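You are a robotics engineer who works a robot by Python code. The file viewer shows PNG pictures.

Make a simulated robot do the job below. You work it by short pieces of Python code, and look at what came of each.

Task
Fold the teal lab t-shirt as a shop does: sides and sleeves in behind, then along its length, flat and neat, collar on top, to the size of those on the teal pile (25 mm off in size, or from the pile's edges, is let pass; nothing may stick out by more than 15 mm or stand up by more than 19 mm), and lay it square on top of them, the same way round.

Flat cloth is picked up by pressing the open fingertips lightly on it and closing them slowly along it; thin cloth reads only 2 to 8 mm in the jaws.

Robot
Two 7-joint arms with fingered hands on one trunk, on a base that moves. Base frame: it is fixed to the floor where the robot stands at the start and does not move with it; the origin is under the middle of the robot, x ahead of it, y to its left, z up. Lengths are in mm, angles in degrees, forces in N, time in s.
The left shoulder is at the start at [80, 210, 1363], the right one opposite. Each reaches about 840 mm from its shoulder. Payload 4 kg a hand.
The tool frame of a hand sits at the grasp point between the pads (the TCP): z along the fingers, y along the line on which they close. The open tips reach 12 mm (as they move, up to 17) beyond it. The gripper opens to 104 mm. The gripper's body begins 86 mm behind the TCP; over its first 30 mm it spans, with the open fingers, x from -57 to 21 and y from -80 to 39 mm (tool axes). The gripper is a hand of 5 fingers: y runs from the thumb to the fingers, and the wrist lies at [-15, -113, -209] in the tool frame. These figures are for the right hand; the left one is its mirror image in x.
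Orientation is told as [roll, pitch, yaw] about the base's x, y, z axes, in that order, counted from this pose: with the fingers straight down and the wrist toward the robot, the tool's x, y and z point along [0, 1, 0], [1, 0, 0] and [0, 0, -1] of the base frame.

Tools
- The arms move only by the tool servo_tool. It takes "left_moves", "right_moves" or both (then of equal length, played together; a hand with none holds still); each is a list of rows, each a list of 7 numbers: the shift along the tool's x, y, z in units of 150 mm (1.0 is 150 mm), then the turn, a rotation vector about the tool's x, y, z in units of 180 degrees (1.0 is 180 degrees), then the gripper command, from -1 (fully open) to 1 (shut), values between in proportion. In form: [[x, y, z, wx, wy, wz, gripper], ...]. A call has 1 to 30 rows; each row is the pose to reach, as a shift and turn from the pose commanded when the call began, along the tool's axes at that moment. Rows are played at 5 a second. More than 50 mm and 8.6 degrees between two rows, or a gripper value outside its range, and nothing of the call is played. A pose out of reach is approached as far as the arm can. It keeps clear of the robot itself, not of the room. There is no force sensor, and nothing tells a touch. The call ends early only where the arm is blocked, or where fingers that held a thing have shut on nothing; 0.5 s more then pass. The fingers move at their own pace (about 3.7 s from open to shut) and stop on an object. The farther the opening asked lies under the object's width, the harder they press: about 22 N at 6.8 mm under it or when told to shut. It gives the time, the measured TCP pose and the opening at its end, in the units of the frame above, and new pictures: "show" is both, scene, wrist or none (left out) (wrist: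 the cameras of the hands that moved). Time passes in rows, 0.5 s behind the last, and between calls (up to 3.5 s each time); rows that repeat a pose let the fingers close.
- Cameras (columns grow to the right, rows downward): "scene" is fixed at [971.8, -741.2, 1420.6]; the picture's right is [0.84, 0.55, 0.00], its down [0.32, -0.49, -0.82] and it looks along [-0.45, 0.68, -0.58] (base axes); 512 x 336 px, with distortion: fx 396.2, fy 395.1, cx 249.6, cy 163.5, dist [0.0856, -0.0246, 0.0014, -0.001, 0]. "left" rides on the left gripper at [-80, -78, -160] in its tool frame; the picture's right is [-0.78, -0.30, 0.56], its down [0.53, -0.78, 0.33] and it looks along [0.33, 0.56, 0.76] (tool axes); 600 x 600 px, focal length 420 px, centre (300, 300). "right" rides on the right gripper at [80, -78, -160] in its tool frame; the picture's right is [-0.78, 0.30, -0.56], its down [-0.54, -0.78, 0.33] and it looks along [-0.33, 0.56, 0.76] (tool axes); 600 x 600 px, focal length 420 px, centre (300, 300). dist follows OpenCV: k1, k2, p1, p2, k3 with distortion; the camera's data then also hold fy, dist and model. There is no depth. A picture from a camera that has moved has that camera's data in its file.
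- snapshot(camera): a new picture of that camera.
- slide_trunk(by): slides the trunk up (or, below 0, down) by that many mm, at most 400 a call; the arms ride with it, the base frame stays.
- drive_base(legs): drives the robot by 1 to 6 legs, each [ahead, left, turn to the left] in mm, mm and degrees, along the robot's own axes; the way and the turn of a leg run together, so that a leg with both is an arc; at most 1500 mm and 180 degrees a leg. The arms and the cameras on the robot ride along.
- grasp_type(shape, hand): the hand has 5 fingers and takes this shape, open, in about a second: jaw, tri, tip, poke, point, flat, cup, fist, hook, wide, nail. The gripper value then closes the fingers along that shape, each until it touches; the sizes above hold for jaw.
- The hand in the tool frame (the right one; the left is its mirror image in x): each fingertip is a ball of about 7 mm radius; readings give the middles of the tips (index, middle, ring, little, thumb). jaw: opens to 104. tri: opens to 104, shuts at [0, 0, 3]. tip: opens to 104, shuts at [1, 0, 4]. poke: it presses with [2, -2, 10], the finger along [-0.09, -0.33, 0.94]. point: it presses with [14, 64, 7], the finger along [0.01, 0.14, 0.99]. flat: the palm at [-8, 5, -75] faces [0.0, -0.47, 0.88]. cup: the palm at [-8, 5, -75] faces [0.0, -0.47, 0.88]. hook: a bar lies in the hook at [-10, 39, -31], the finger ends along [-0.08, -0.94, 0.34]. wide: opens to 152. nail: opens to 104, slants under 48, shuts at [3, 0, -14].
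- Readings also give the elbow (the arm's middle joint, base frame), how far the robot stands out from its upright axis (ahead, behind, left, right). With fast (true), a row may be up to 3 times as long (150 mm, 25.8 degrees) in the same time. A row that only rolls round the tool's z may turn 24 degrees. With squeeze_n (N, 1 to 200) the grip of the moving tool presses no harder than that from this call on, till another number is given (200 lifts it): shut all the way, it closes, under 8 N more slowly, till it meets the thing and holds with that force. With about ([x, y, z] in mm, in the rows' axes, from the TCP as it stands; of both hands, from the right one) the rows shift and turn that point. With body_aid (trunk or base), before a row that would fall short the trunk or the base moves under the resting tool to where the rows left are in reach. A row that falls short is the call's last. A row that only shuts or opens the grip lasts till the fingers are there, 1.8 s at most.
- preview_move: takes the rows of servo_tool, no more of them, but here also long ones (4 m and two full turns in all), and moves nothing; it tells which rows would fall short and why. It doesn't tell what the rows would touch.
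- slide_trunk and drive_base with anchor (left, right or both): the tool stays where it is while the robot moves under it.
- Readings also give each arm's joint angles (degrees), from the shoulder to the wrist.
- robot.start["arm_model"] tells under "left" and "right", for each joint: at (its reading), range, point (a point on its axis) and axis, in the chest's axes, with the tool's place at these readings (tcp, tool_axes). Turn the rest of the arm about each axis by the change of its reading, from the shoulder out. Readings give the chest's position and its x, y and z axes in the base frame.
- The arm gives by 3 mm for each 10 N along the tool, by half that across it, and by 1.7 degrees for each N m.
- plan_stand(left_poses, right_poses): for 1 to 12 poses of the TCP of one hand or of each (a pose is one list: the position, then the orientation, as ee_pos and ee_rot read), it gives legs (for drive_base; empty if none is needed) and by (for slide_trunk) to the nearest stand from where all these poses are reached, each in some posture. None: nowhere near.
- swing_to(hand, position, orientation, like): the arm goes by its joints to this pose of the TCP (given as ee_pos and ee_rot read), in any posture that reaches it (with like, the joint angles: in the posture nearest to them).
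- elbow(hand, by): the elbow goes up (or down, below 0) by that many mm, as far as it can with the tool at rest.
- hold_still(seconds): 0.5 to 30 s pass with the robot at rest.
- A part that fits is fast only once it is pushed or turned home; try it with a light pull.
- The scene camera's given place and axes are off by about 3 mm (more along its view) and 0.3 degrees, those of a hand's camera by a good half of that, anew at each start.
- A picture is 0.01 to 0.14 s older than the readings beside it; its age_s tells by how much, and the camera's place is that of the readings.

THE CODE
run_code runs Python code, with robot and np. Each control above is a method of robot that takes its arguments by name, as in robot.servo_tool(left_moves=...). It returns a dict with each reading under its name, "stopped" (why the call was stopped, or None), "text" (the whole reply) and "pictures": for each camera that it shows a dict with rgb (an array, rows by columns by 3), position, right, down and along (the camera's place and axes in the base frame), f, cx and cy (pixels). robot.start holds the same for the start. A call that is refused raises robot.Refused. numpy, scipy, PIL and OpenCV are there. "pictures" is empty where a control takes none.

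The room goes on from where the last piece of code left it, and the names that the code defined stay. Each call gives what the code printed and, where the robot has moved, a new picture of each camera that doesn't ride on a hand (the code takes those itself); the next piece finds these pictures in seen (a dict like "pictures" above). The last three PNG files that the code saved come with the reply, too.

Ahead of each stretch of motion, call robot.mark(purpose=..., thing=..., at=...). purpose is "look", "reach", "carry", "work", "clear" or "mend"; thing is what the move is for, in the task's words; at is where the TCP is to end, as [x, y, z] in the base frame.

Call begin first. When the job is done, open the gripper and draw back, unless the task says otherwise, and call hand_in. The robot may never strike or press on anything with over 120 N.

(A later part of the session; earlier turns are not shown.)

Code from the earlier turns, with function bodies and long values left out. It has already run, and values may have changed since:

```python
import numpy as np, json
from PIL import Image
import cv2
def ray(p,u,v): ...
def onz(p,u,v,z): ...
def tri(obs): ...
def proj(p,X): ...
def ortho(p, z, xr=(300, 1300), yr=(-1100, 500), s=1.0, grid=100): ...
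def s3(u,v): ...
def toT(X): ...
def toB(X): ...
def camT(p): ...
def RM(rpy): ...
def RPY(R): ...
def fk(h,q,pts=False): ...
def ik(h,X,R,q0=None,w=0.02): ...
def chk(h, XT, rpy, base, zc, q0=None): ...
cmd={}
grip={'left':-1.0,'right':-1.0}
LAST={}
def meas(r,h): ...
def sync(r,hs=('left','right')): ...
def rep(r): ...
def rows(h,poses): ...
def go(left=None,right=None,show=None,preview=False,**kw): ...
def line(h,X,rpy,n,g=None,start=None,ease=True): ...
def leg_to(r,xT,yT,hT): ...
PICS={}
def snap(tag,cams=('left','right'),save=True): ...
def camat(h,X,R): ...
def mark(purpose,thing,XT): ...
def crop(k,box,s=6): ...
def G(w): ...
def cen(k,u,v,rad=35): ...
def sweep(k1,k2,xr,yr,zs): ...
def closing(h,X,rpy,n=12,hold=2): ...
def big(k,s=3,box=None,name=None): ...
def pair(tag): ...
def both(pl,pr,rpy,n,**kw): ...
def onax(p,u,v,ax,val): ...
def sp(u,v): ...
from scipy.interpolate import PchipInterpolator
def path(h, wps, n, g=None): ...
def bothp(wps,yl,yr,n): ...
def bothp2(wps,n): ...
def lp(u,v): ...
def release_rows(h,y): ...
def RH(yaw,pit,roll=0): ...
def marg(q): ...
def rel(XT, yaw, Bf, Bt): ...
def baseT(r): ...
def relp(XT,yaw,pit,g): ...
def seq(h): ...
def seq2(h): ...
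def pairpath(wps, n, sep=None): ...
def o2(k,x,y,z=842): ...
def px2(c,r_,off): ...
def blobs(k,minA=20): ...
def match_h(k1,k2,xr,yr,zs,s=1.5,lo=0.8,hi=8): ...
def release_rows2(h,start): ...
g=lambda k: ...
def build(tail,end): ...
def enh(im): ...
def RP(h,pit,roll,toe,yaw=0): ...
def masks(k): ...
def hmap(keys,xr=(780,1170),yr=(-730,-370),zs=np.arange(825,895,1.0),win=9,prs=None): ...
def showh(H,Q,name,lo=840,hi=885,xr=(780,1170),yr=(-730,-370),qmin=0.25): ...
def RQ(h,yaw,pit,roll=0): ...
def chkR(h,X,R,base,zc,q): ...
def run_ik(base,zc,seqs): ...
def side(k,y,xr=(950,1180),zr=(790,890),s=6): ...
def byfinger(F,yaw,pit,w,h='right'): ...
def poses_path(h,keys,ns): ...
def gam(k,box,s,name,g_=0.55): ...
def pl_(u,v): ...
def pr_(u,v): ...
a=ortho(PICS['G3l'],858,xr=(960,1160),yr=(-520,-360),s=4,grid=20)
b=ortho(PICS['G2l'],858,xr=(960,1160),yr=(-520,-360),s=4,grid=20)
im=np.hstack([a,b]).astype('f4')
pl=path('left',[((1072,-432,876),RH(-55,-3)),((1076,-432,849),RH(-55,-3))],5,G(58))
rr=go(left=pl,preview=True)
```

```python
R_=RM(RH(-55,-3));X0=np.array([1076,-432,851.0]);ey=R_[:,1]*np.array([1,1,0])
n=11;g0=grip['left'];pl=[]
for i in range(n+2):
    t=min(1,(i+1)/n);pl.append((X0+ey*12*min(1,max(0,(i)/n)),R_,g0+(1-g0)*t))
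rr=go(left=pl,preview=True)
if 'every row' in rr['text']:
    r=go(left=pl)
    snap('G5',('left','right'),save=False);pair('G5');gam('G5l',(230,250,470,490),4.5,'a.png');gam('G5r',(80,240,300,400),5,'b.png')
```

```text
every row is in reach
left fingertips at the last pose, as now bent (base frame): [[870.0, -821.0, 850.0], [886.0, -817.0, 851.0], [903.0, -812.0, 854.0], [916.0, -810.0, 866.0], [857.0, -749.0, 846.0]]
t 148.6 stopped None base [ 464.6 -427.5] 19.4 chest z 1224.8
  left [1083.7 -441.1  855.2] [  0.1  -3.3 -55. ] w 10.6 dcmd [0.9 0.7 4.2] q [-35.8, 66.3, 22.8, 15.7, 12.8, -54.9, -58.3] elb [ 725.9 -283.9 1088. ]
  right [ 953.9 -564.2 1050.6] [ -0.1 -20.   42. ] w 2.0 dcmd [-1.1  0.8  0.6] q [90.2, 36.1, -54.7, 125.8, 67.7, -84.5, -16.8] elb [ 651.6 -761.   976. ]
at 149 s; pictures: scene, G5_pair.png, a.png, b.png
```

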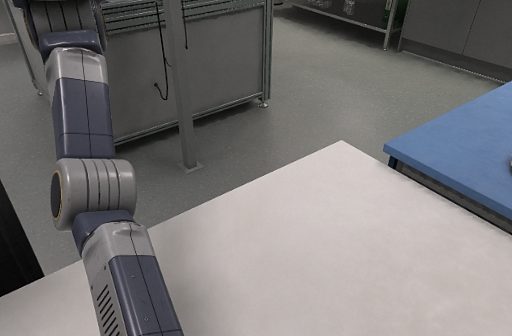

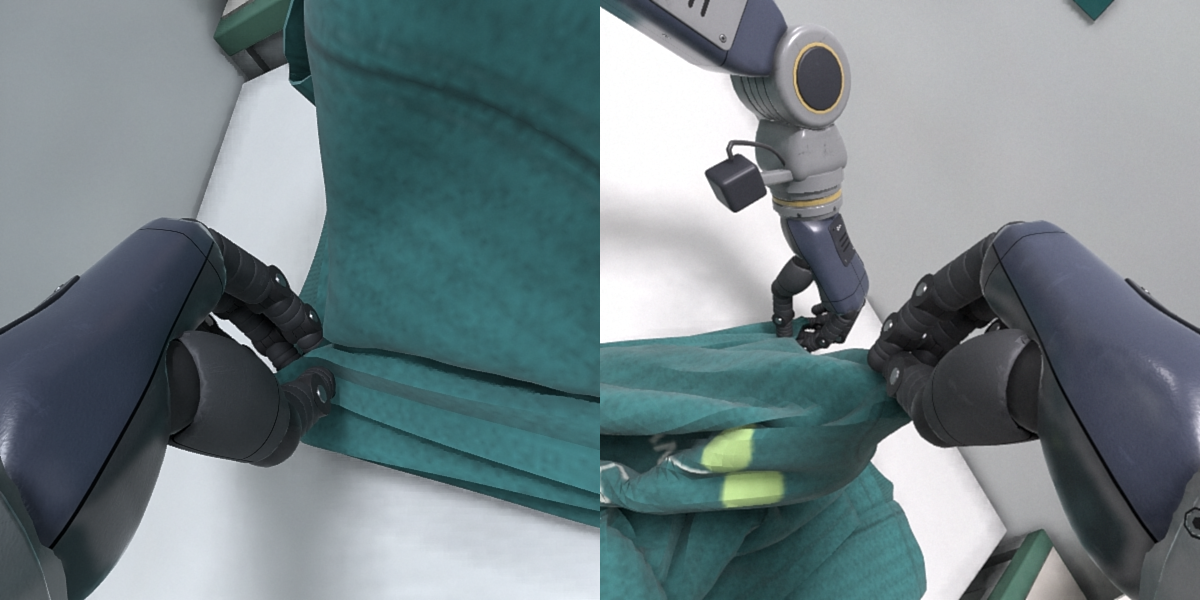

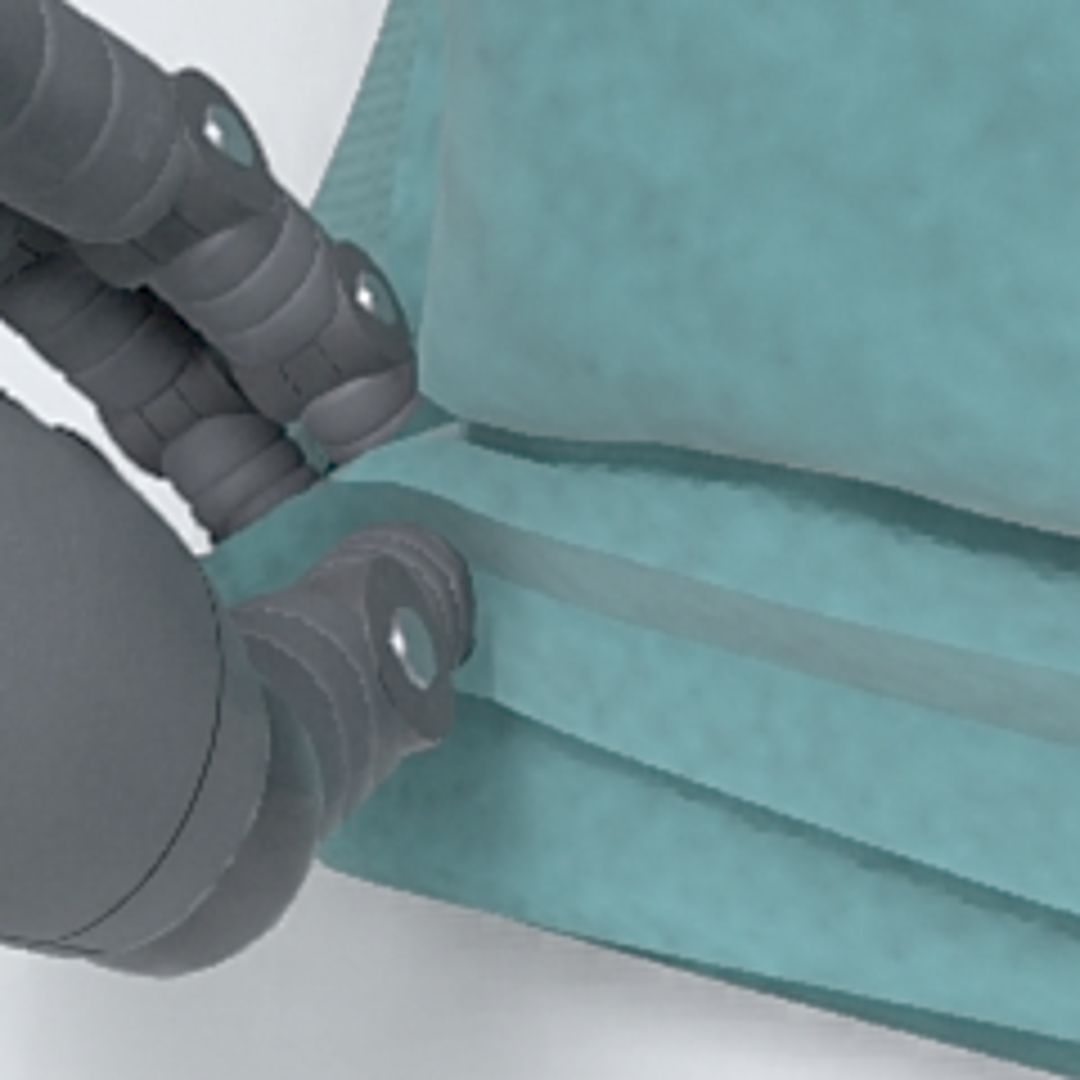

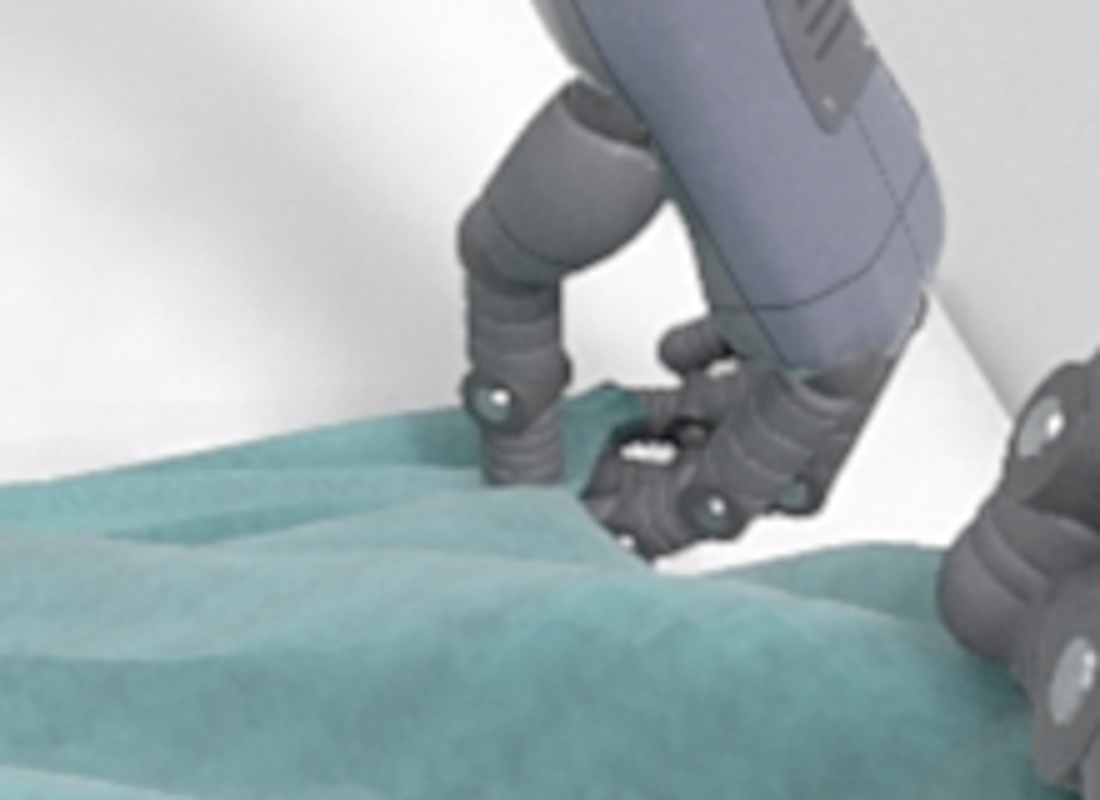

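```python
mark('mend','teal t-shirt: lift it off the pile',(1083,-441,994))
r=robot.slide_trunk(by=139);sync(r);rep(r)
snap('G6',('left','right'),save=False);pair('G6')
B=baseT(r)
XL,yl=rel((450,303,1330),0,(0,0,0),B);XR,yr=rel((450,-303,1330),0,(0,0,0),B)
print(XL,XR,yl)
n=20
pl=path('left',[((1030,-330,1110),RH(-35,-14)),((900,-120,1250),RH(-5,-27)),(XL,RH(yl,-35))],n)
pr=path('right',[((965,-566,1260),RH(31,-28)),(XR,RH(yr,-35))],n)
go(left=pl,right=pr,preview=True)
for h,p in(('left',pl),('right',pr)):
    q=np.array(LAST['r'][h+'_joint angles'],float)
    for X,R,g_ in p[::3]+[p[-1]]:
        q,e,el=chkR(h,X,R,B,1363,q);print(h,X.round(),q.round(),np.round(e,1),el.round(),round(marg(q)))
print([round(np.linalg.norm(a[0]-b[0])) for a,b in zip(pl,pr)])
```

```text
t 150.8 stopped None base [ 464.6 -427.5] 19.4 chest z 1362.8
  left [1083.1 -441.3  989.3] [ -0.1  -3.  -55. ] w 5.0 dcmd [0. 0. 0.] q [-36.1, 66.4, 25.1, 15.4, 10.7, -54.8, -58.7] elb [ 725.6 -286.1 1226. ]
  right [ 954.8 -564.1 1188.8] [ -0.1 -20.   42. ] w 2.0 dcmd [0. 0. 0.] q [90.4, 36.3, -54.9, 125.9, 67.8, -84.4, -16.6] elb [ 651.9 -762.  1114. ]
[ 788.4    7.8 1330. ] [ 989.7 -563.8 1330. ] 19.4
every row is in reach
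left fingertips at the last pose, as now bent (base frame): [[755.0, -265.0, 1334.0], [753.0, -251.0, 1334.0], [746.0, -234.0, 1334.0], [741.0, -219.0, 1345.0], [740.0, -262.0, 1329.0]]
right fingertips at the last pose, as now bent (base frame): [[744.0, -861.0, 1332.0], [746.0, -880.0, 1333.0], [739.0, -896.0, 1332.0], [733.0, -911.0, 1343.0], [740.0, -868.0, 1336.0]]
left [1078. -428. 1006.] [-37.  63.  26.  25.  11. -59. -57.] 0.0 [ 712. -288. 1210.] 23
left [1054. -376. 1066.] [-41.  51.  29.  58.  11. -72. -48.] 0.0 [ 671. -292. 1160.] 43
left [1017. -306. 1130.] [-42.  44.  33.  84.  11. -81. -41.] 0.0 [ 644. -286. 1135.] 34
left [ 967. -220. 1189.] [-38.  41.  38. 104.  11. -90. -37.] 0.0 [ 637. -274. 1126.] 25
left [ 910. -133. 1242.] [ -31.   43.   42.  118.   10. -100.  -36.] 0.0 [ 654. -254. 1133.] 15
left [ 853.  -61. 1288.] [ -21.   49.   43.  127.    8. -109.  -36.] 0.0 [ 684. -223. 1156.] 6
left [ 802.   -6. 1322.] [   7.   47.   24.  132.   20. -112.  -19.] 0.0 [ 655. -118. 1144.] 3
left [ 788.    8. 1330.] [  15.   47.   19.  132.   23. -112.  -14.] 0.0 [ 641.  -91. 1144.] 3
right [ 955. -564. 1194.] [ 89.  37. -55. 125.  67. -83. -16.] 0.0 [ 652. -765. 1117.] 18
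right [ 957. -565. 1212.] [ 88.  39. -52. 127.  67. -82. -11.] 0.0 [ 657. -770. 1122.] 19
right [ 960. -566. 1236.] [ 87.  41. -50. 129.  65. -81.  -5.] 0.0 [ 665. -777. 1129.] 18
right [ 965. -566. 1261.] [ 84.  44. -47. 131.  63. -81.   2.] 0.0 [ 678. -786. 1139.] 16
right [ 972. -566. 1286.] [ 82.  48. -45. 132.  59. -81.   9.] 0.0 [ 695. -794. 1153.] 15
right [ 980. -565. 1308.] [ 78.  52. -43. 132.  55. -81.  16.] 0.0 [ 713. -801. 1169.] 15
right [ 988. -564. 1326.] [ 76.  56. -42. 132.  52. -82.  21.] 0.0 [ 730. -805. 1183.] 15
right [ 990. -564. 1330.] [ 75.  57. -42. 132.  51. -83.  22.] 0.0 [ 734. -806. 1187.] 15
[263, 259, 257, 258, 263, 272, 286, 305, 328, 354, 382, 411, 439, 467, 494, 520, 545, 568, 588, 606]
at 152 s; pictures: scene, G6_pair.png
```

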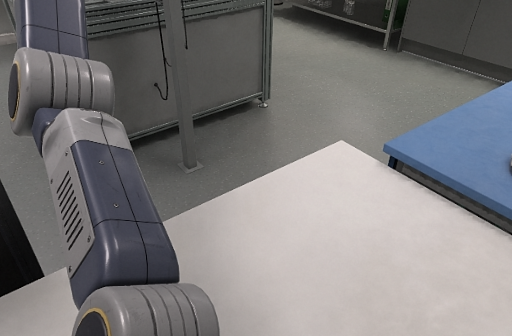

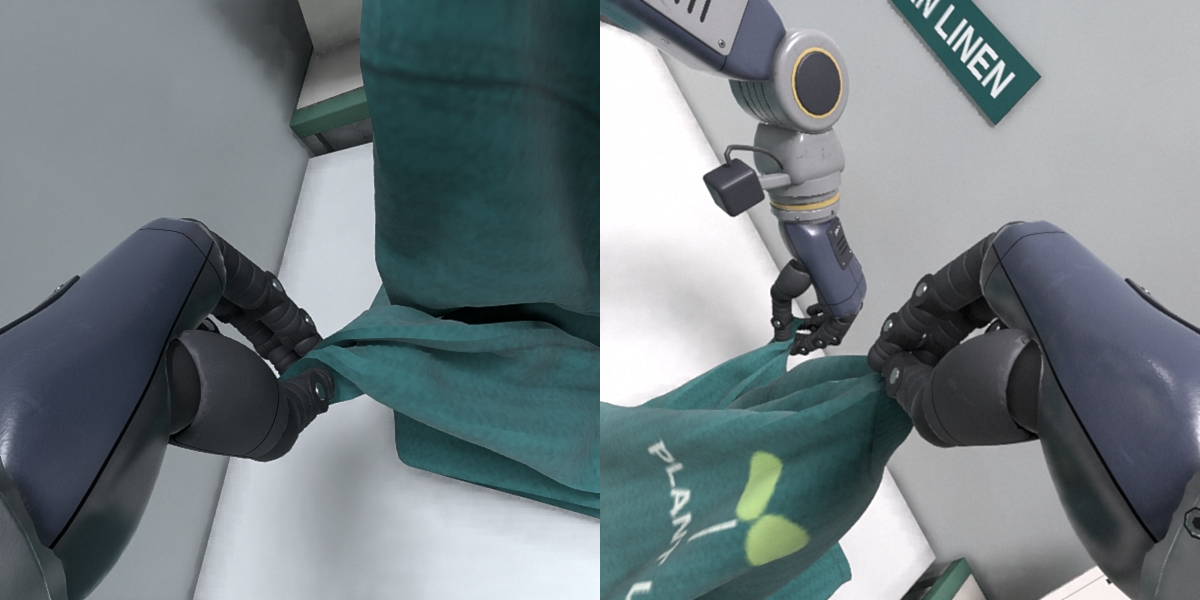

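```python
pl=path('left',[((1030,-330,1110),RH(-33,-15)),((905,-120,1250),RH(-2,-30)),(XL,RH(yl,-40))],n)
pr=path('right',[((965,-566,1260),RH(31,-30)),(XR,RH(yr,-40))],n)
rr=go(left=pl,right=pr,preview=True)
if 'every row' in rr['text']:
    mark('mend','teal t-shirt: spread it between the hands',XL)
    r=go(left=pl,right=pr)
    snap('G7',('left','right'),save=False);pair('G7')
```

```text
every row is in reach
left fingertips at the last pose, as now bent (base frame): [[755.0, -265.0, 1336.0], [753.0, -251.0, 1335.0], [746.0, -234.0, 1334.0], [740.0, -219.0, 1345.0], [740.0, -262.0, 1328.0]]
right fingertips at the last pose, as now bent (base frame): [[744.0, -861.0, 1332.0], [746.0, -880.0, 1334.0], [739.0, -896.0, 1332.0], [732.0, -911.0, 1343.0], [739.0, -868.0, 1336.0]]
t 156.1 stopped None base [ 464.6 -427.5] 19.4 chest z 1363.1
  left [ 786.5    7.3 1331.8] [  0.  -40.4  19.3] w 4.9 dcmd [-1.9 -0.5  1.8] q [-8.5, 54.5, 47.5, 136.1, 12.0, -113.9, -37.1] elb [ 706.  -170.9 1178. ]
  right [ 989.2 -563.8 1330.8] [  0.1 -39.9  19.4] w 2.0 dcmd [-0.5  0.   0.8] q [77.8, 51.0, -42.1, 136.0, 48.7, -78.4, 19.6] elb [ 718.3 -795.3 1163. ]
at 156 s; pictures: scene, G7_pair.png
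```

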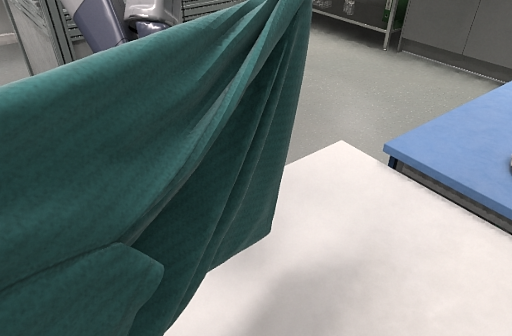

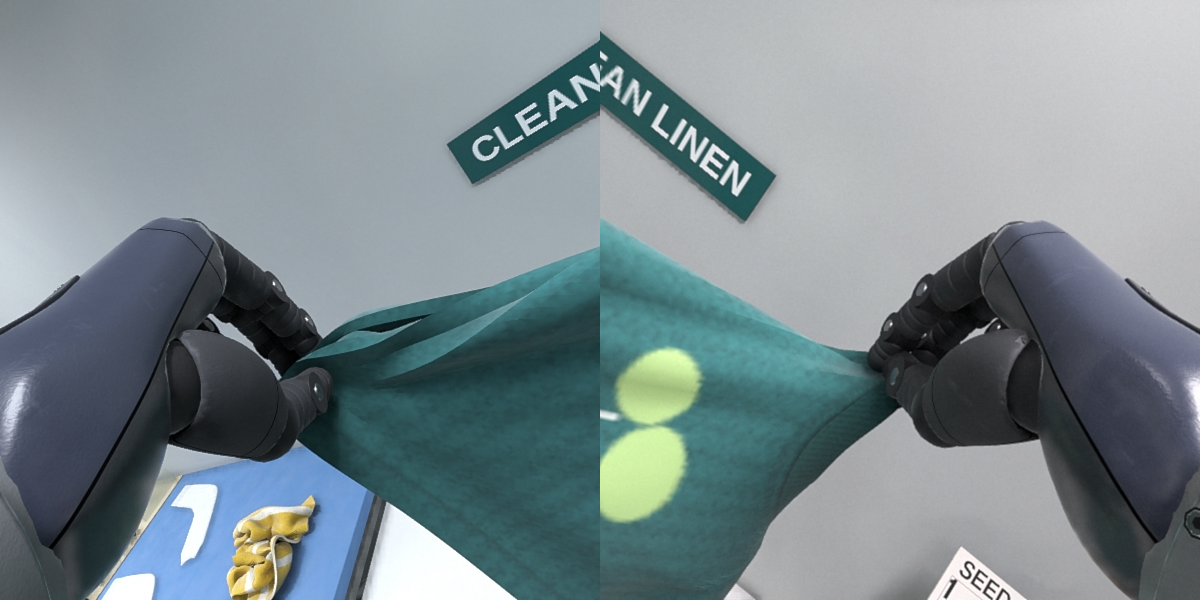

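```python
mark('mend','teal t-shirt: carry it to the free table',(505,30,1330))
r=robot.drive_base(legs=[leg_to(LAST['r'],55,30,0)]);sync(r);rep(r)
print(r['text'][:600])
snap('G8',('left','right','scene'),save=False);pair('G8');big('G8s',2)
```

```text
t 160.4 stopped None base [49.9 25.2] 0.8999999999999986 chest z 1363.1
  left [ 492.3  336.3 1331.6] [ -0.  -40.4   0.6] w 4.9 dcmd [0. 0. 0.] q [-8.5, 54.4, 47.5, 136.0, 11.9, -113.8, -37.1] elb [ 358.9  192.3 1178. ]
  right [ 499.5 -269.7 1331.2] [  0.  -39.9   0.7] w 2.0 dcmd [0. 0. 0.] q [77.8, 51.0, -42.1, 136.1, 48.7, -78.4, 19.6] elb [ 169.8 -402.2 1163. ]
clock: 160.4
left_ee_pos: [577.6, 147.7, 1331.6]
left_ee_rot: [0.0, -40.4, -19.4]
left_gripper_width: 4.9
left_shape: jaw
left_fingertips: [[-3.8, 12.2, 4.9], [11.4, 11.9, 4.1], [28.6, 4.9, 0.3], [43.0, 6.5, -11.9], [-0.3, -2.5, 0.7]]
left_joint angles: [-8.5, 54.4, 47.5, 136.0, 11.9, -113.8, -37.1]
left_elbow: [403.0, 58.0, 1178.0]
right_ee_pos: [377.1, -424.3, 1331.2]
right_ee_rot: [0.0, -39.9, -19.3]
right_gripper_width: 2.0
right_shape: jaw
right_fingertips: [[7.4, 6.6, 4.1], [-12.0, 9.1, 4.2], [-28.2, 2.5, 0.9], [-42.2, 5.1, -12.2], [0.4, 6.8, -2.6]]
right_joint angles: [77.8, 51.0, -42.1
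at 161 s; pictures: scene, G8_pair.png, G8s_big.png
```

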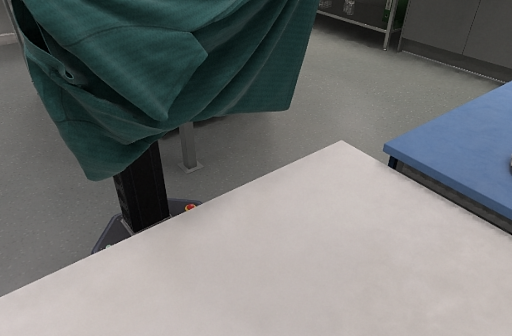

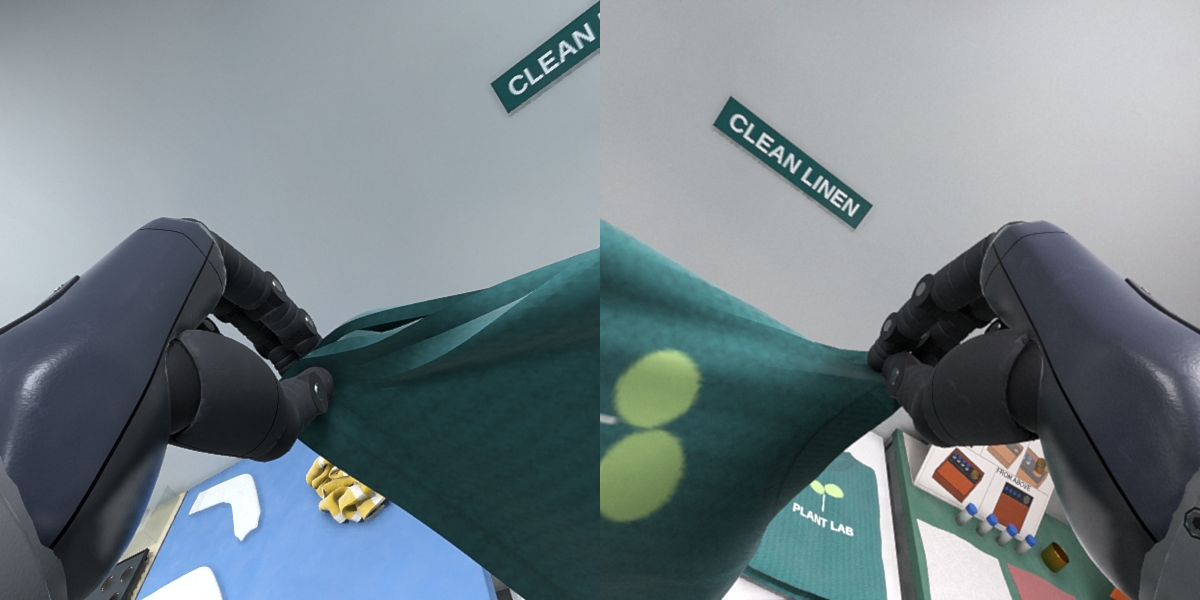

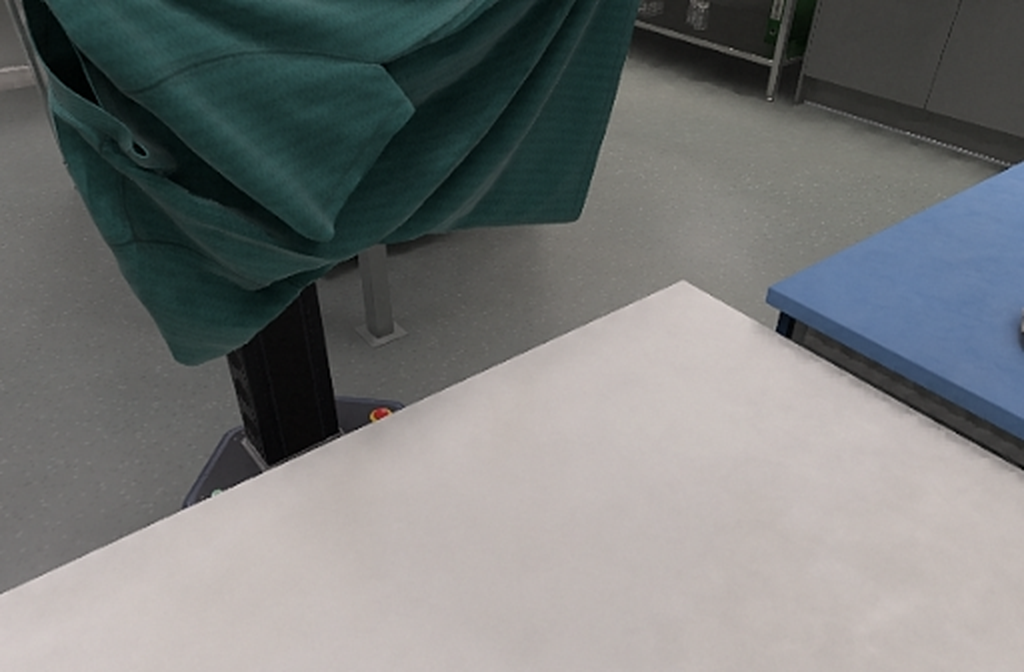

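```python
def orthox(p,x,yr,zr,s=1.5,grid=50):
    ys=np.arange(yr[0],yr[1],1/s);zs=np.arange(zr[1],zr[0],-1/s)
    Y,Z=np.meshgrid(ys,zs);W=np.stack([np.full_like(Y,x),Y,Z],-1);u,v=proj(p,W)
    im=cv2.remap(p['rgb'],u.astype('f4'),v.astype('f4'),cv2.INTER_CUBIC);im=(255*(im/255.)**0.6).astype(np.uint8);ov=im.copy()
    for y in range(int(np.ceil(yr[0]/grid))*grid,yr[1],grid):
        c=int((y-yr[0])*s);cv2.line(ov,(c,0),(c,im.shape[0]),(255,255,0),1);cv2.putText(im,str(y),(c+2,12),0,0.4,(255,0,0),1);cv2.putText(ov,str(y),(c+2,12),0,0.4,(255,0,0),1)
    for z in range(int(np.ceil(zr[0]/grid))*grid,zr[1],grid):
        c=int((zr[1]-z)*s);cv2.line(ov,(0,c),(im.shape[1],c),(255,255,0),1);cv2.putText(im,str(z),(2,c-2),0,0.4,(255,0,0),1);cv2.putText(ov,str(z),(2,c-2),0,0.4,(255,0,0),1)
    return cv2.addWeighted(im,0.75,ov,0.25,0)
Image.fromarray(orthox(PICS['G8s'],505,(-350,420),(800,1380),1.7)).save('a.png')
gam('G8s',(0,0,230,200),5,'b.png')
a=ortho(PICS['G8r'],838,xr=(740,1200),yr=(-760,-360),s=2,grid=20);Image.fromarray(a).save('c.png')
```

```text
at 161 s; pictures: a.png, b.png, c.png
```

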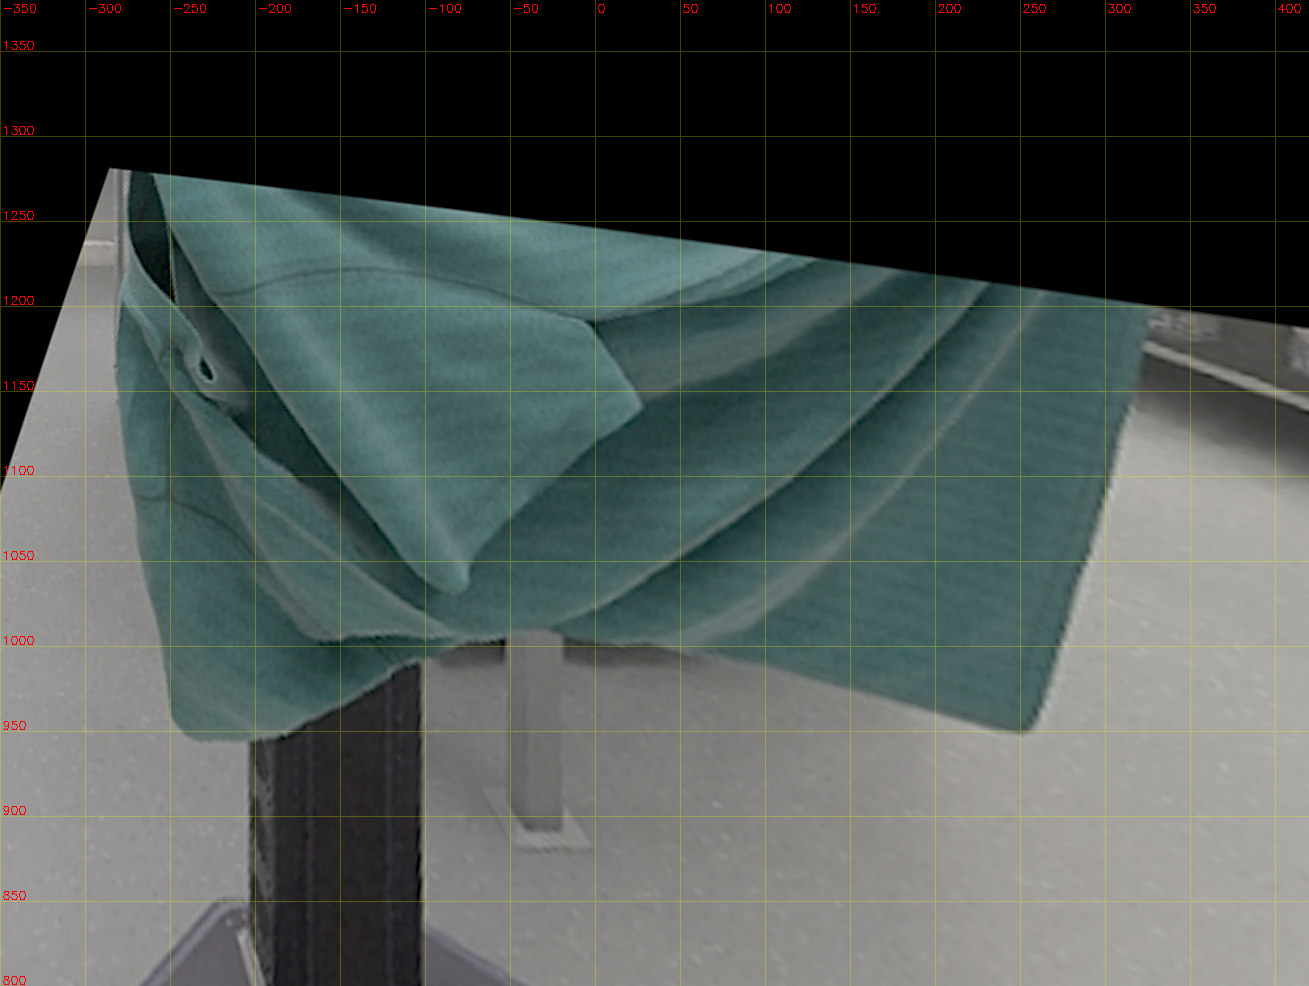

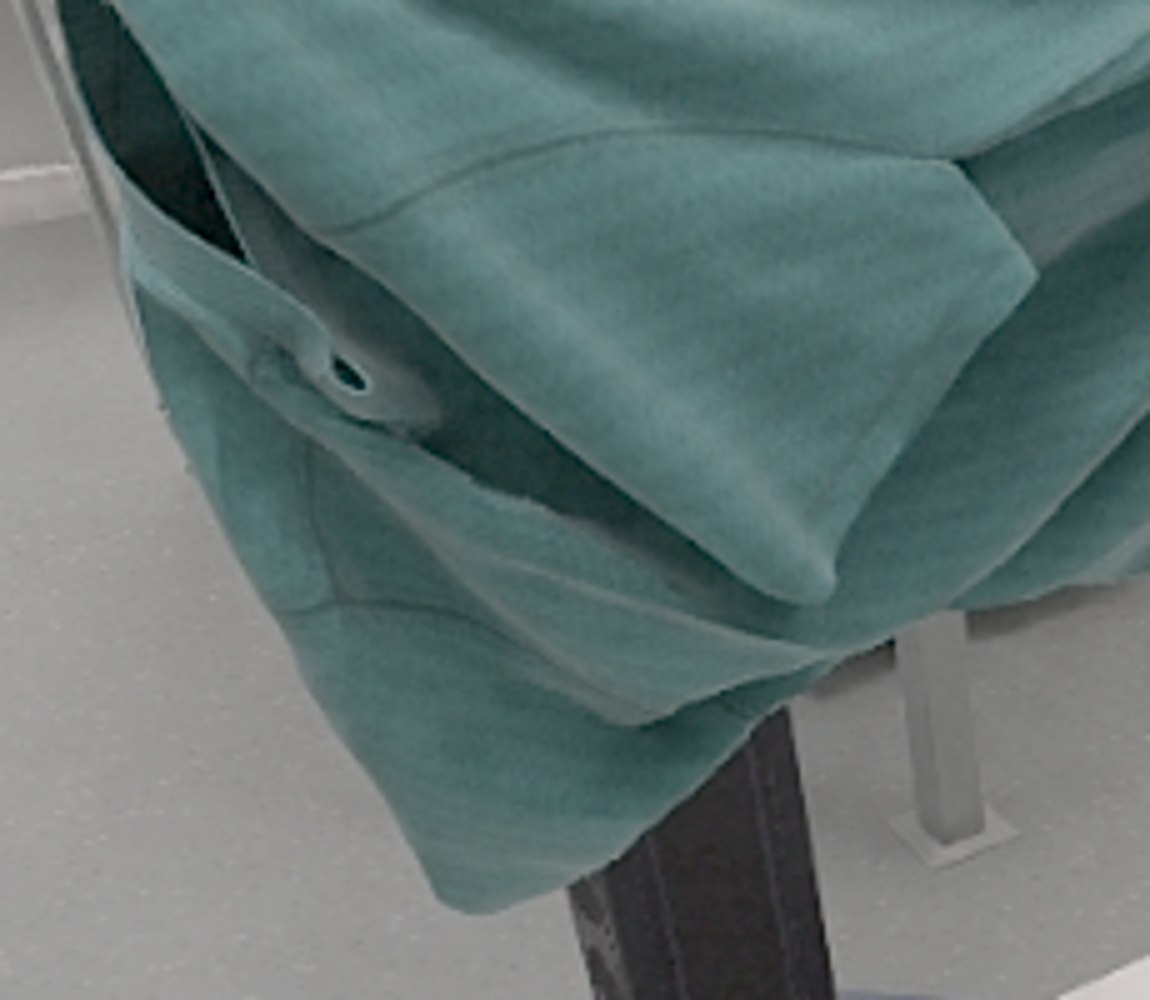

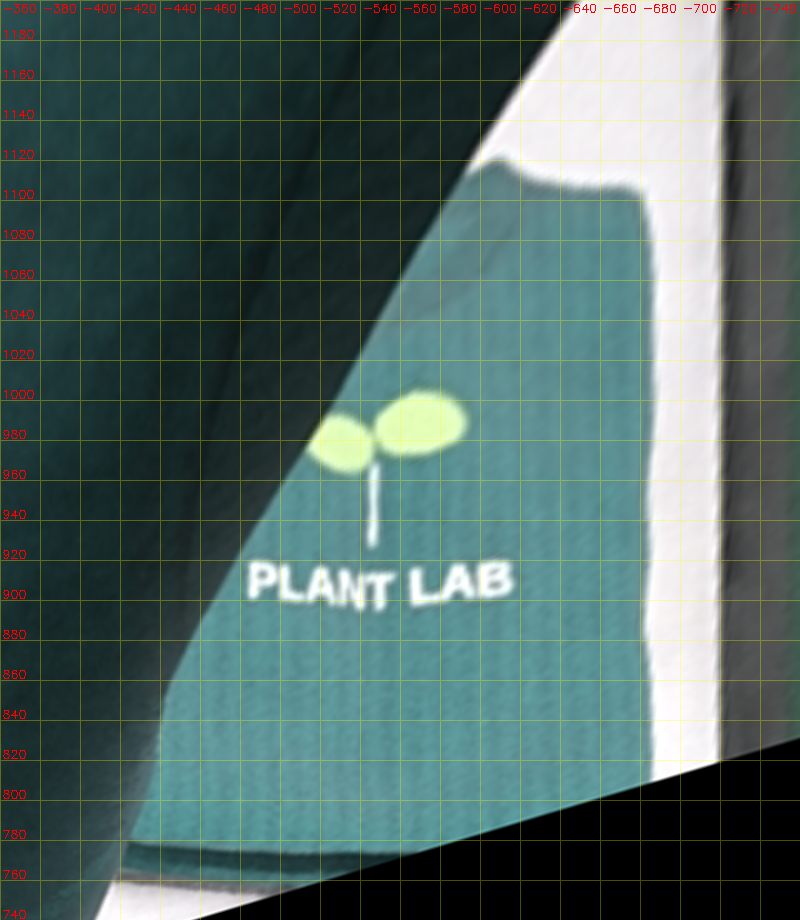

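```python
for k,pts in (('G8l',[(335,330),(400,305),(500,280),(598,251)]),('G8r',[(265,350),(200,330),(100,280),(2,219)])):
    for x in (500,510,520):
        print(k,x,[onax(PICS[k],u,v,0,x).round().tolist() for u,v in pts])
print(tri([(PICS['G8l'],598,251),(PICS['G8r'],2,219)]))
a=orthox(PICS['G8l'],505,(100,420),(1100,1400),2);b=orthox(PICS['G8r'],505,(-350,-30),(1100,1400),2)
Image.fromarray(np.hstack([b,a])).save('a.png')
```

```text
G8l 500 [[500.0, 314.0, 1340.0], [500.0, 283.0, 1334.0], [500.0, 245.0, 1321.0], [500.0, 211.0, 1311.0]]
G8l 510 [[510.0, 317.0, 1337.0], [510.0, 285.0, 1330.0], [510.0, 245.0, 1316.0], [510.0, 208.0, 1305.0]]
G8l 520 [[520.0, 321.0, 1333.0], [520.0, 287.0, 1326.0], [520.0, 244.0, 1311.0], [520.0, 206.0, 1300.0]]
G8r 500 [[500.0, -251.0, 1336.0], [500.0, -223.0, 1328.0], [500.0, -180.0, 1324.0], [500.0, -142.0, 1325.0]]
G8r 510 [[510.0, -255.0, 1332.0], [510.0, -225.0, 1323.0], [510.0, -179.0, 1319.0], [510.0, -139.0, 1320.0]]
G8r 520 [[520.0, -259.0, 1328.0], [520.0, -227.0, 1319.0], [520.0, -179.0, 1314.0], [520.0, -136.0, 1315.0]]
(array([1118.4,   54.2, 1002.3]), [20.8, 20.8])
at 161 s; pictures: a.png
```

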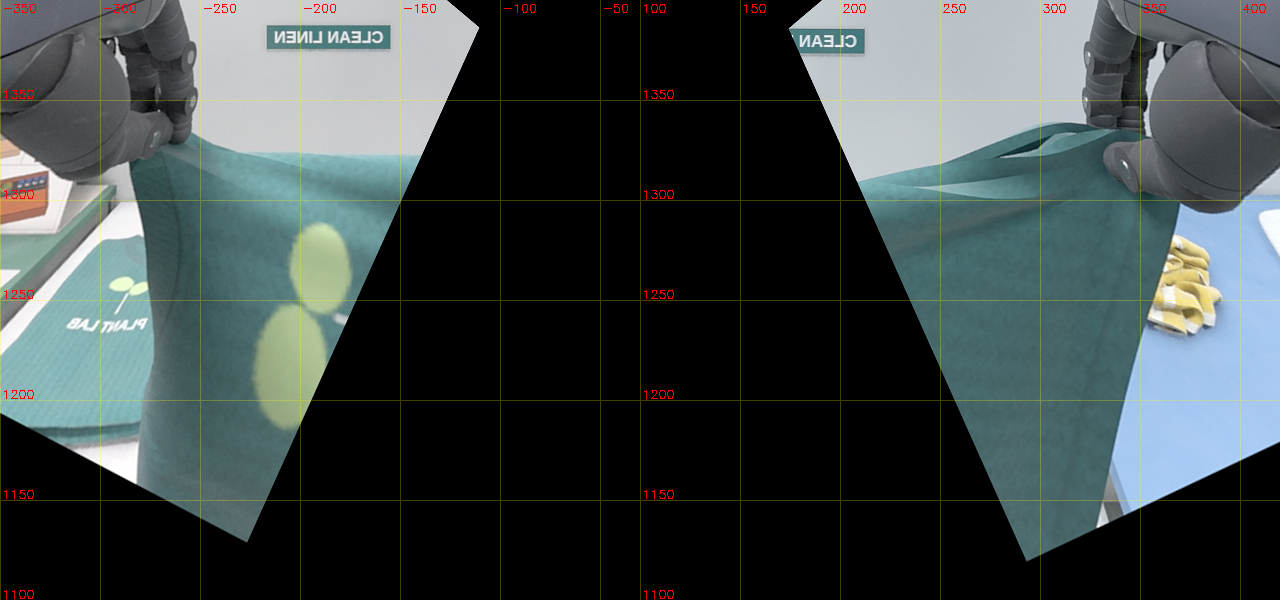

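```python
def twopath(WL,WR,n,dmax=None):
    # WL/WR: lists of (x,y,z,yaw,pit); common timing; keeps the hands at most dmax apart
    def st(h):
        a=RPY(cmd[h][1]);return [*cmd[h][0],a[2],a[1]]
    A=np.array([st('left')]+[list(w) for w in WL],float);Bq=np.array([st('right')]+[list(w) for w in WR],float)
    d=np.r_[0,np.cumsum(np.maximum(np.linalg.norm(np.diff(A[:,:3],axis=0),axis=1),np.linalg.norm(np.diff(Bq[:,:3],axis=0),axis=1))+1e-3)];d/=d[-1]
    fa=PchipInterpolator(d,A);fb=PchipInterpolator(d,Bq);o={'left':[],'right':[]}
    for i in range(1,n+1):
        t=i/n;s=0.55*t+0.45*(3*t*t-2*t**3);a=fa(s);b=fb(s)
        if dmax:
            v=a[:3]-b[:3];D=np.linalg.norm(v)
            if D>dmax: a[:3]-=v/D*(D-dmax)/2;b[:3]+=v/D*(D-dmax)/2
        o['left'].append((a[:3],RM(RH(a[3],a[4])),grip['left']));o['right'].append((b[:3],RM(RH(b[3],b[4])),grip['right']))
    return o
def ikrun(o,B=None,zc=None,step=3,q0=None):
    B=B or baseT(LAST['r']);zc=zc or LAST['r']['chest position'][2];res={}
    for h in o:
        q=np.array(LAST['r'][h+'_joint angles'],float) if q0 is None else q0[h]
        for i,(X,R,g_) in enumerate(o[h]):
            q,e,el=chkR(h,X,R,B,zc,q)
            if i%step==0 or i==len(o[h])-1: print(h,X.round(),q.round(),np.round(e,1),el.round(),round(marg(q)))
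        res[h]=q
    return res
o=twopath([(488,280,1220,0,-35),(488,232,1085,0,-30)],[(492,-322,1150,0,-35),(492,-362,965,0,-30)],13,dmax=608)
go(**o,preview=True);qq=ikrun(o)
for h,X in (('left',(775,350,872)),('right',(705,-250,862))):
    print(chk(h,X,RH(0,-30),baseT(LAST['r']),1363,qq[h]))
```

```text
every row is in reach
left fingertips at the last pose, as now bent (base frame): [[549.0, 43.0, 1086.0], [553.0, 56.0, 1087.0], [551.0, 75.0, 1087.0], [553.0, 90.0, 1098.0], [536.0, 51.0, 1082.0]]
right fingertips at the last pose, as now bent (base frame): [[349.0, -506.0, 965.0], [344.0, -524.0, 966.0], [332.0, -537.0, 965.0], [322.0, -549.0, 978.0], [342.0, -511.0, 969.0]]
left [ 492.  330. 1321.] [ -11.   51.   48.  136.   12. -111.  -37.] 0.0 [ 344.  184. 1166.] 4
left [ 489.  305. 1274.] [ -23.   37.   55.  140.   15. -100.  -34.] 0.0 [ 277.  159. 1117.] 7
left [ 488.  275. 1208.] [-43.   8.  63. 140.  18. -76. -18.] 0.0 [ 136.  203. 1065.] 7
left [ 488.  249. 1138.] [-43. -17.  45. 135.   7. -54.   7.] 0.0 [  40.  296. 1081.] 12
left [ 488.  232. 1085.] [-41. -23.  33. 129.  -4. -44.  18.] 0.0 [  16.  314. 1093.] 18
right [ 498. -276. 1313.] [ 80.  46. -45. 136.  47. -76.  15.] 0.0 [ 156. -386. 1144.] 11
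right [ 494. -300. 1233.] [ 93.  23. -55. 133.  45. -69.  -9.] 0.0 [ 111. -287. 1082.] 14
right [ 492. -326. 1132.] [103.  -2. -54. 123.  48. -69. -43.] 0.0 [ 120. -158. 1064.] 4
right [ 492. -348. 1035.] [104.  -9. -48. 108.  53. -65. -65.] 0.0 [ 131. -119. 1070.] 3
right [ 492. -362.  965.] [104.  -9. -46.  96.  57. -61. -76.] 0.0 [ 130. -122. 1069.] 3
(array([   8.2,   49. ,   65.3,   11.8,   59. ,  -22.8, -127.2]), np.float64(0.1816548877510846), array([ 345.5,  254.5, 1160.4]))
(array([ 41.5,  28.7, -57.9,  46.4,  73.1,   2.4, -45.6]), np.float64(0.0663323921510388), array([ 222.5, -283.1, 1095.5]))
at 162 s; pictures: scene
```

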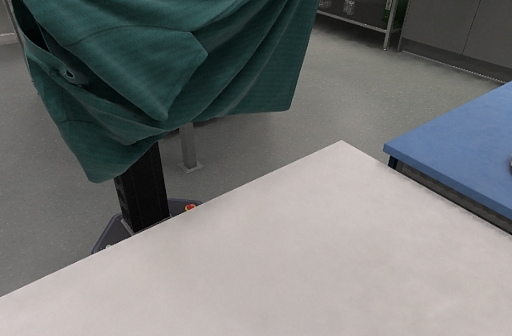

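```python
o=twopath([(490,280,1220,0,-30),(490,232,1085,0,-20)],[(494,-322,1150,0,-27),(494,-362,965,0,-16)],13,dmax=608)
rr=go(**o,preview=True)
if 'every row' in rr['text']:
    mark('mend','teal t-shirt: lay it flat again',(494,-362,965))
    r=go(**o)
    snap('G9',('left','right','scene'),save=False);pair('G9');big('G9s',2)
```

```text
every row is in reach
left fingertips at the last pose, as now bent (base frame): [[551.0, 42.0, 1084.0], [555.0, 55.0, 1085.0], [554.0, 74.0, 1086.0], [557.0, 89.0, 1098.0], [537.0, 50.0, 1083.0]]
right fingertips at the last pose, as now bent (base frame): [[350.0, -506.0, 963.0], [345.0, -525.0, 963.0], [334.0, -538.0, 965.0], [327.0, -551.0, 978.0], [345.0, -512.0, 968.0]]
t 165.8 stopped None base [49.9 25.2] 0.8999999999999986 chest z 1362.9
  left [ 490.4  231.4 1084.8] [ -0.1 -20.1  -0. ] w 4.6 dcmd [ 0.4 -0.6 -0.2] q [-54.2, -13.2, 50.0, 129.5, 2.3, -63.9, 9.7] elb [  66.3  294.4 1074. ]
  right [ 494.4 -363.2  964.7] [  0.1 -15.9  -0. ] w 2.0 dcmd [ 0.4 -1.2 -0.3] q [89.7, 1.3, -44.2, 99.2, 39.9, -63.0, -50.7] elb [ 117.7 -174.3 1063. ]
at 166 s; pictures: scene, G9_pair.png, G9s_big.png
```

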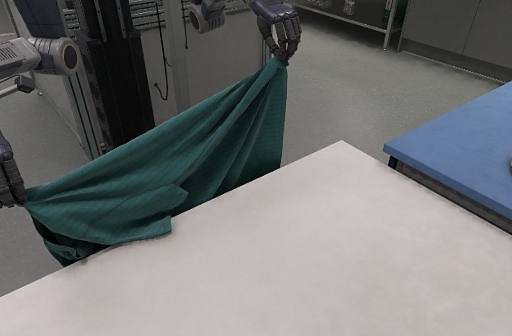

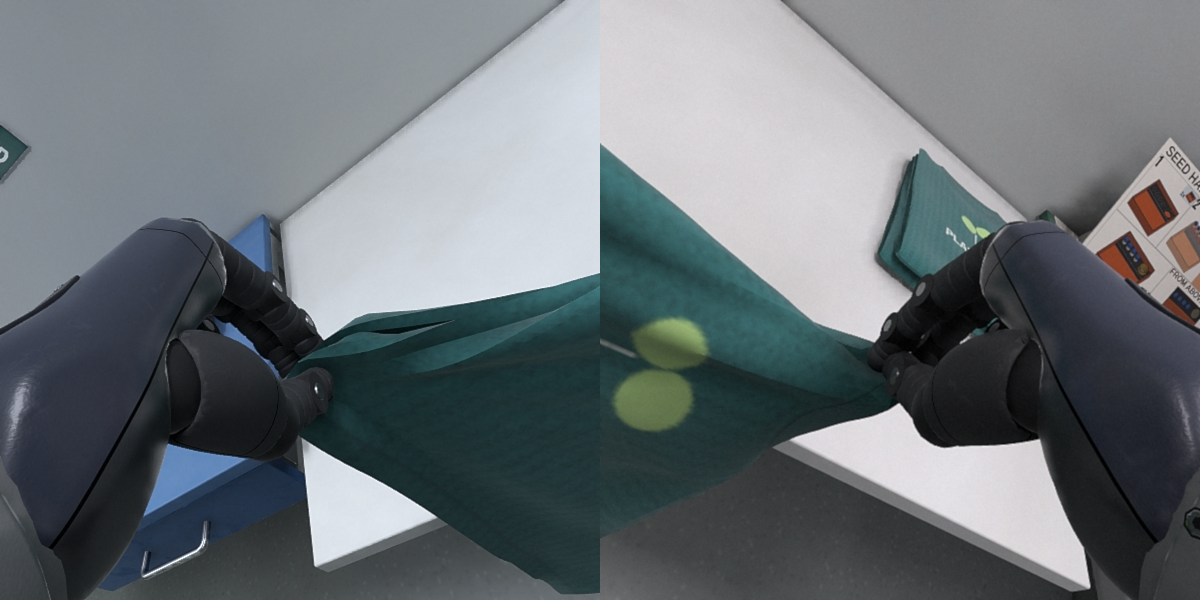

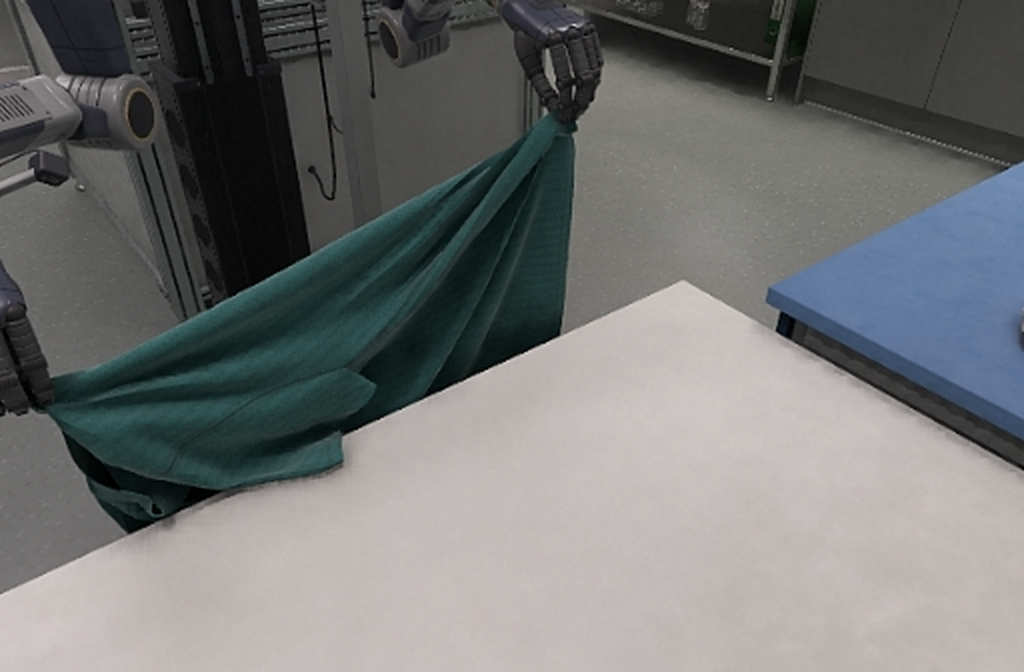

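```python
o=twopath([(570,275,1020,0,-22),(670,325,945,0,-27),(755,348,885,0,-31)],[(545,-322,925,0,-19),(620,-275,890,0,-24),(692,-252,866,0,-28)],13,dmax=608)
rr=go(**o,preview=True)
if 'every row' in rr['text']:
    mark('mend','teal t-shirt: lay it flat again',(692,-252,866))
    r=go(**o)
    snap('H0',('left','right','scene'),save=False);pair('H0');big('H0s',2)
```

```text
every row is in reach
left fingertips at the last pose, as now bent (base frame): [[839.0, 60.0, 887.0], [843.0, 74.0, 887.0], [842.0, 92.0, 887.0], [843.0, 108.0, 899.0], [826.0, 68.0, 882.0]]
right fingertips at the last pose, as now bent (base frame): [[574.0, -471.0, 866.0], [569.0, -489.0, 867.0], [558.0, -502.0, 866.0], [548.0, -515.0, 879.0], [568.0, -476.0, 870.0]]
t 170.0 stopped None base [49.9 25.2] 0.8999999999999986 chest z 1363.3
  left [754.9 346.6 884. ] [  0.1 -30.9  -0.1] w 4.5 dcmd [-0.1 -1.4 -1. ] q [-0.9, 39.6, 51.9, 32.2, 59.6, -25.7, -105.3] elb [ 308.4  222.9 1124. ]
  right [ 692.6 -253.2  865.1] [ -0.1 -28.2  -0.1] w 2.0 dcmd [ 0.6 -1.2 -0.9] q [42.8, 23.8, -49.8, 52.7, 36.6, -4.5, -18.1] elb [ 203.1 -265.6 1084. ]
at 170 s; pictures: scene, H0_pair.png, H0s_big.png
```

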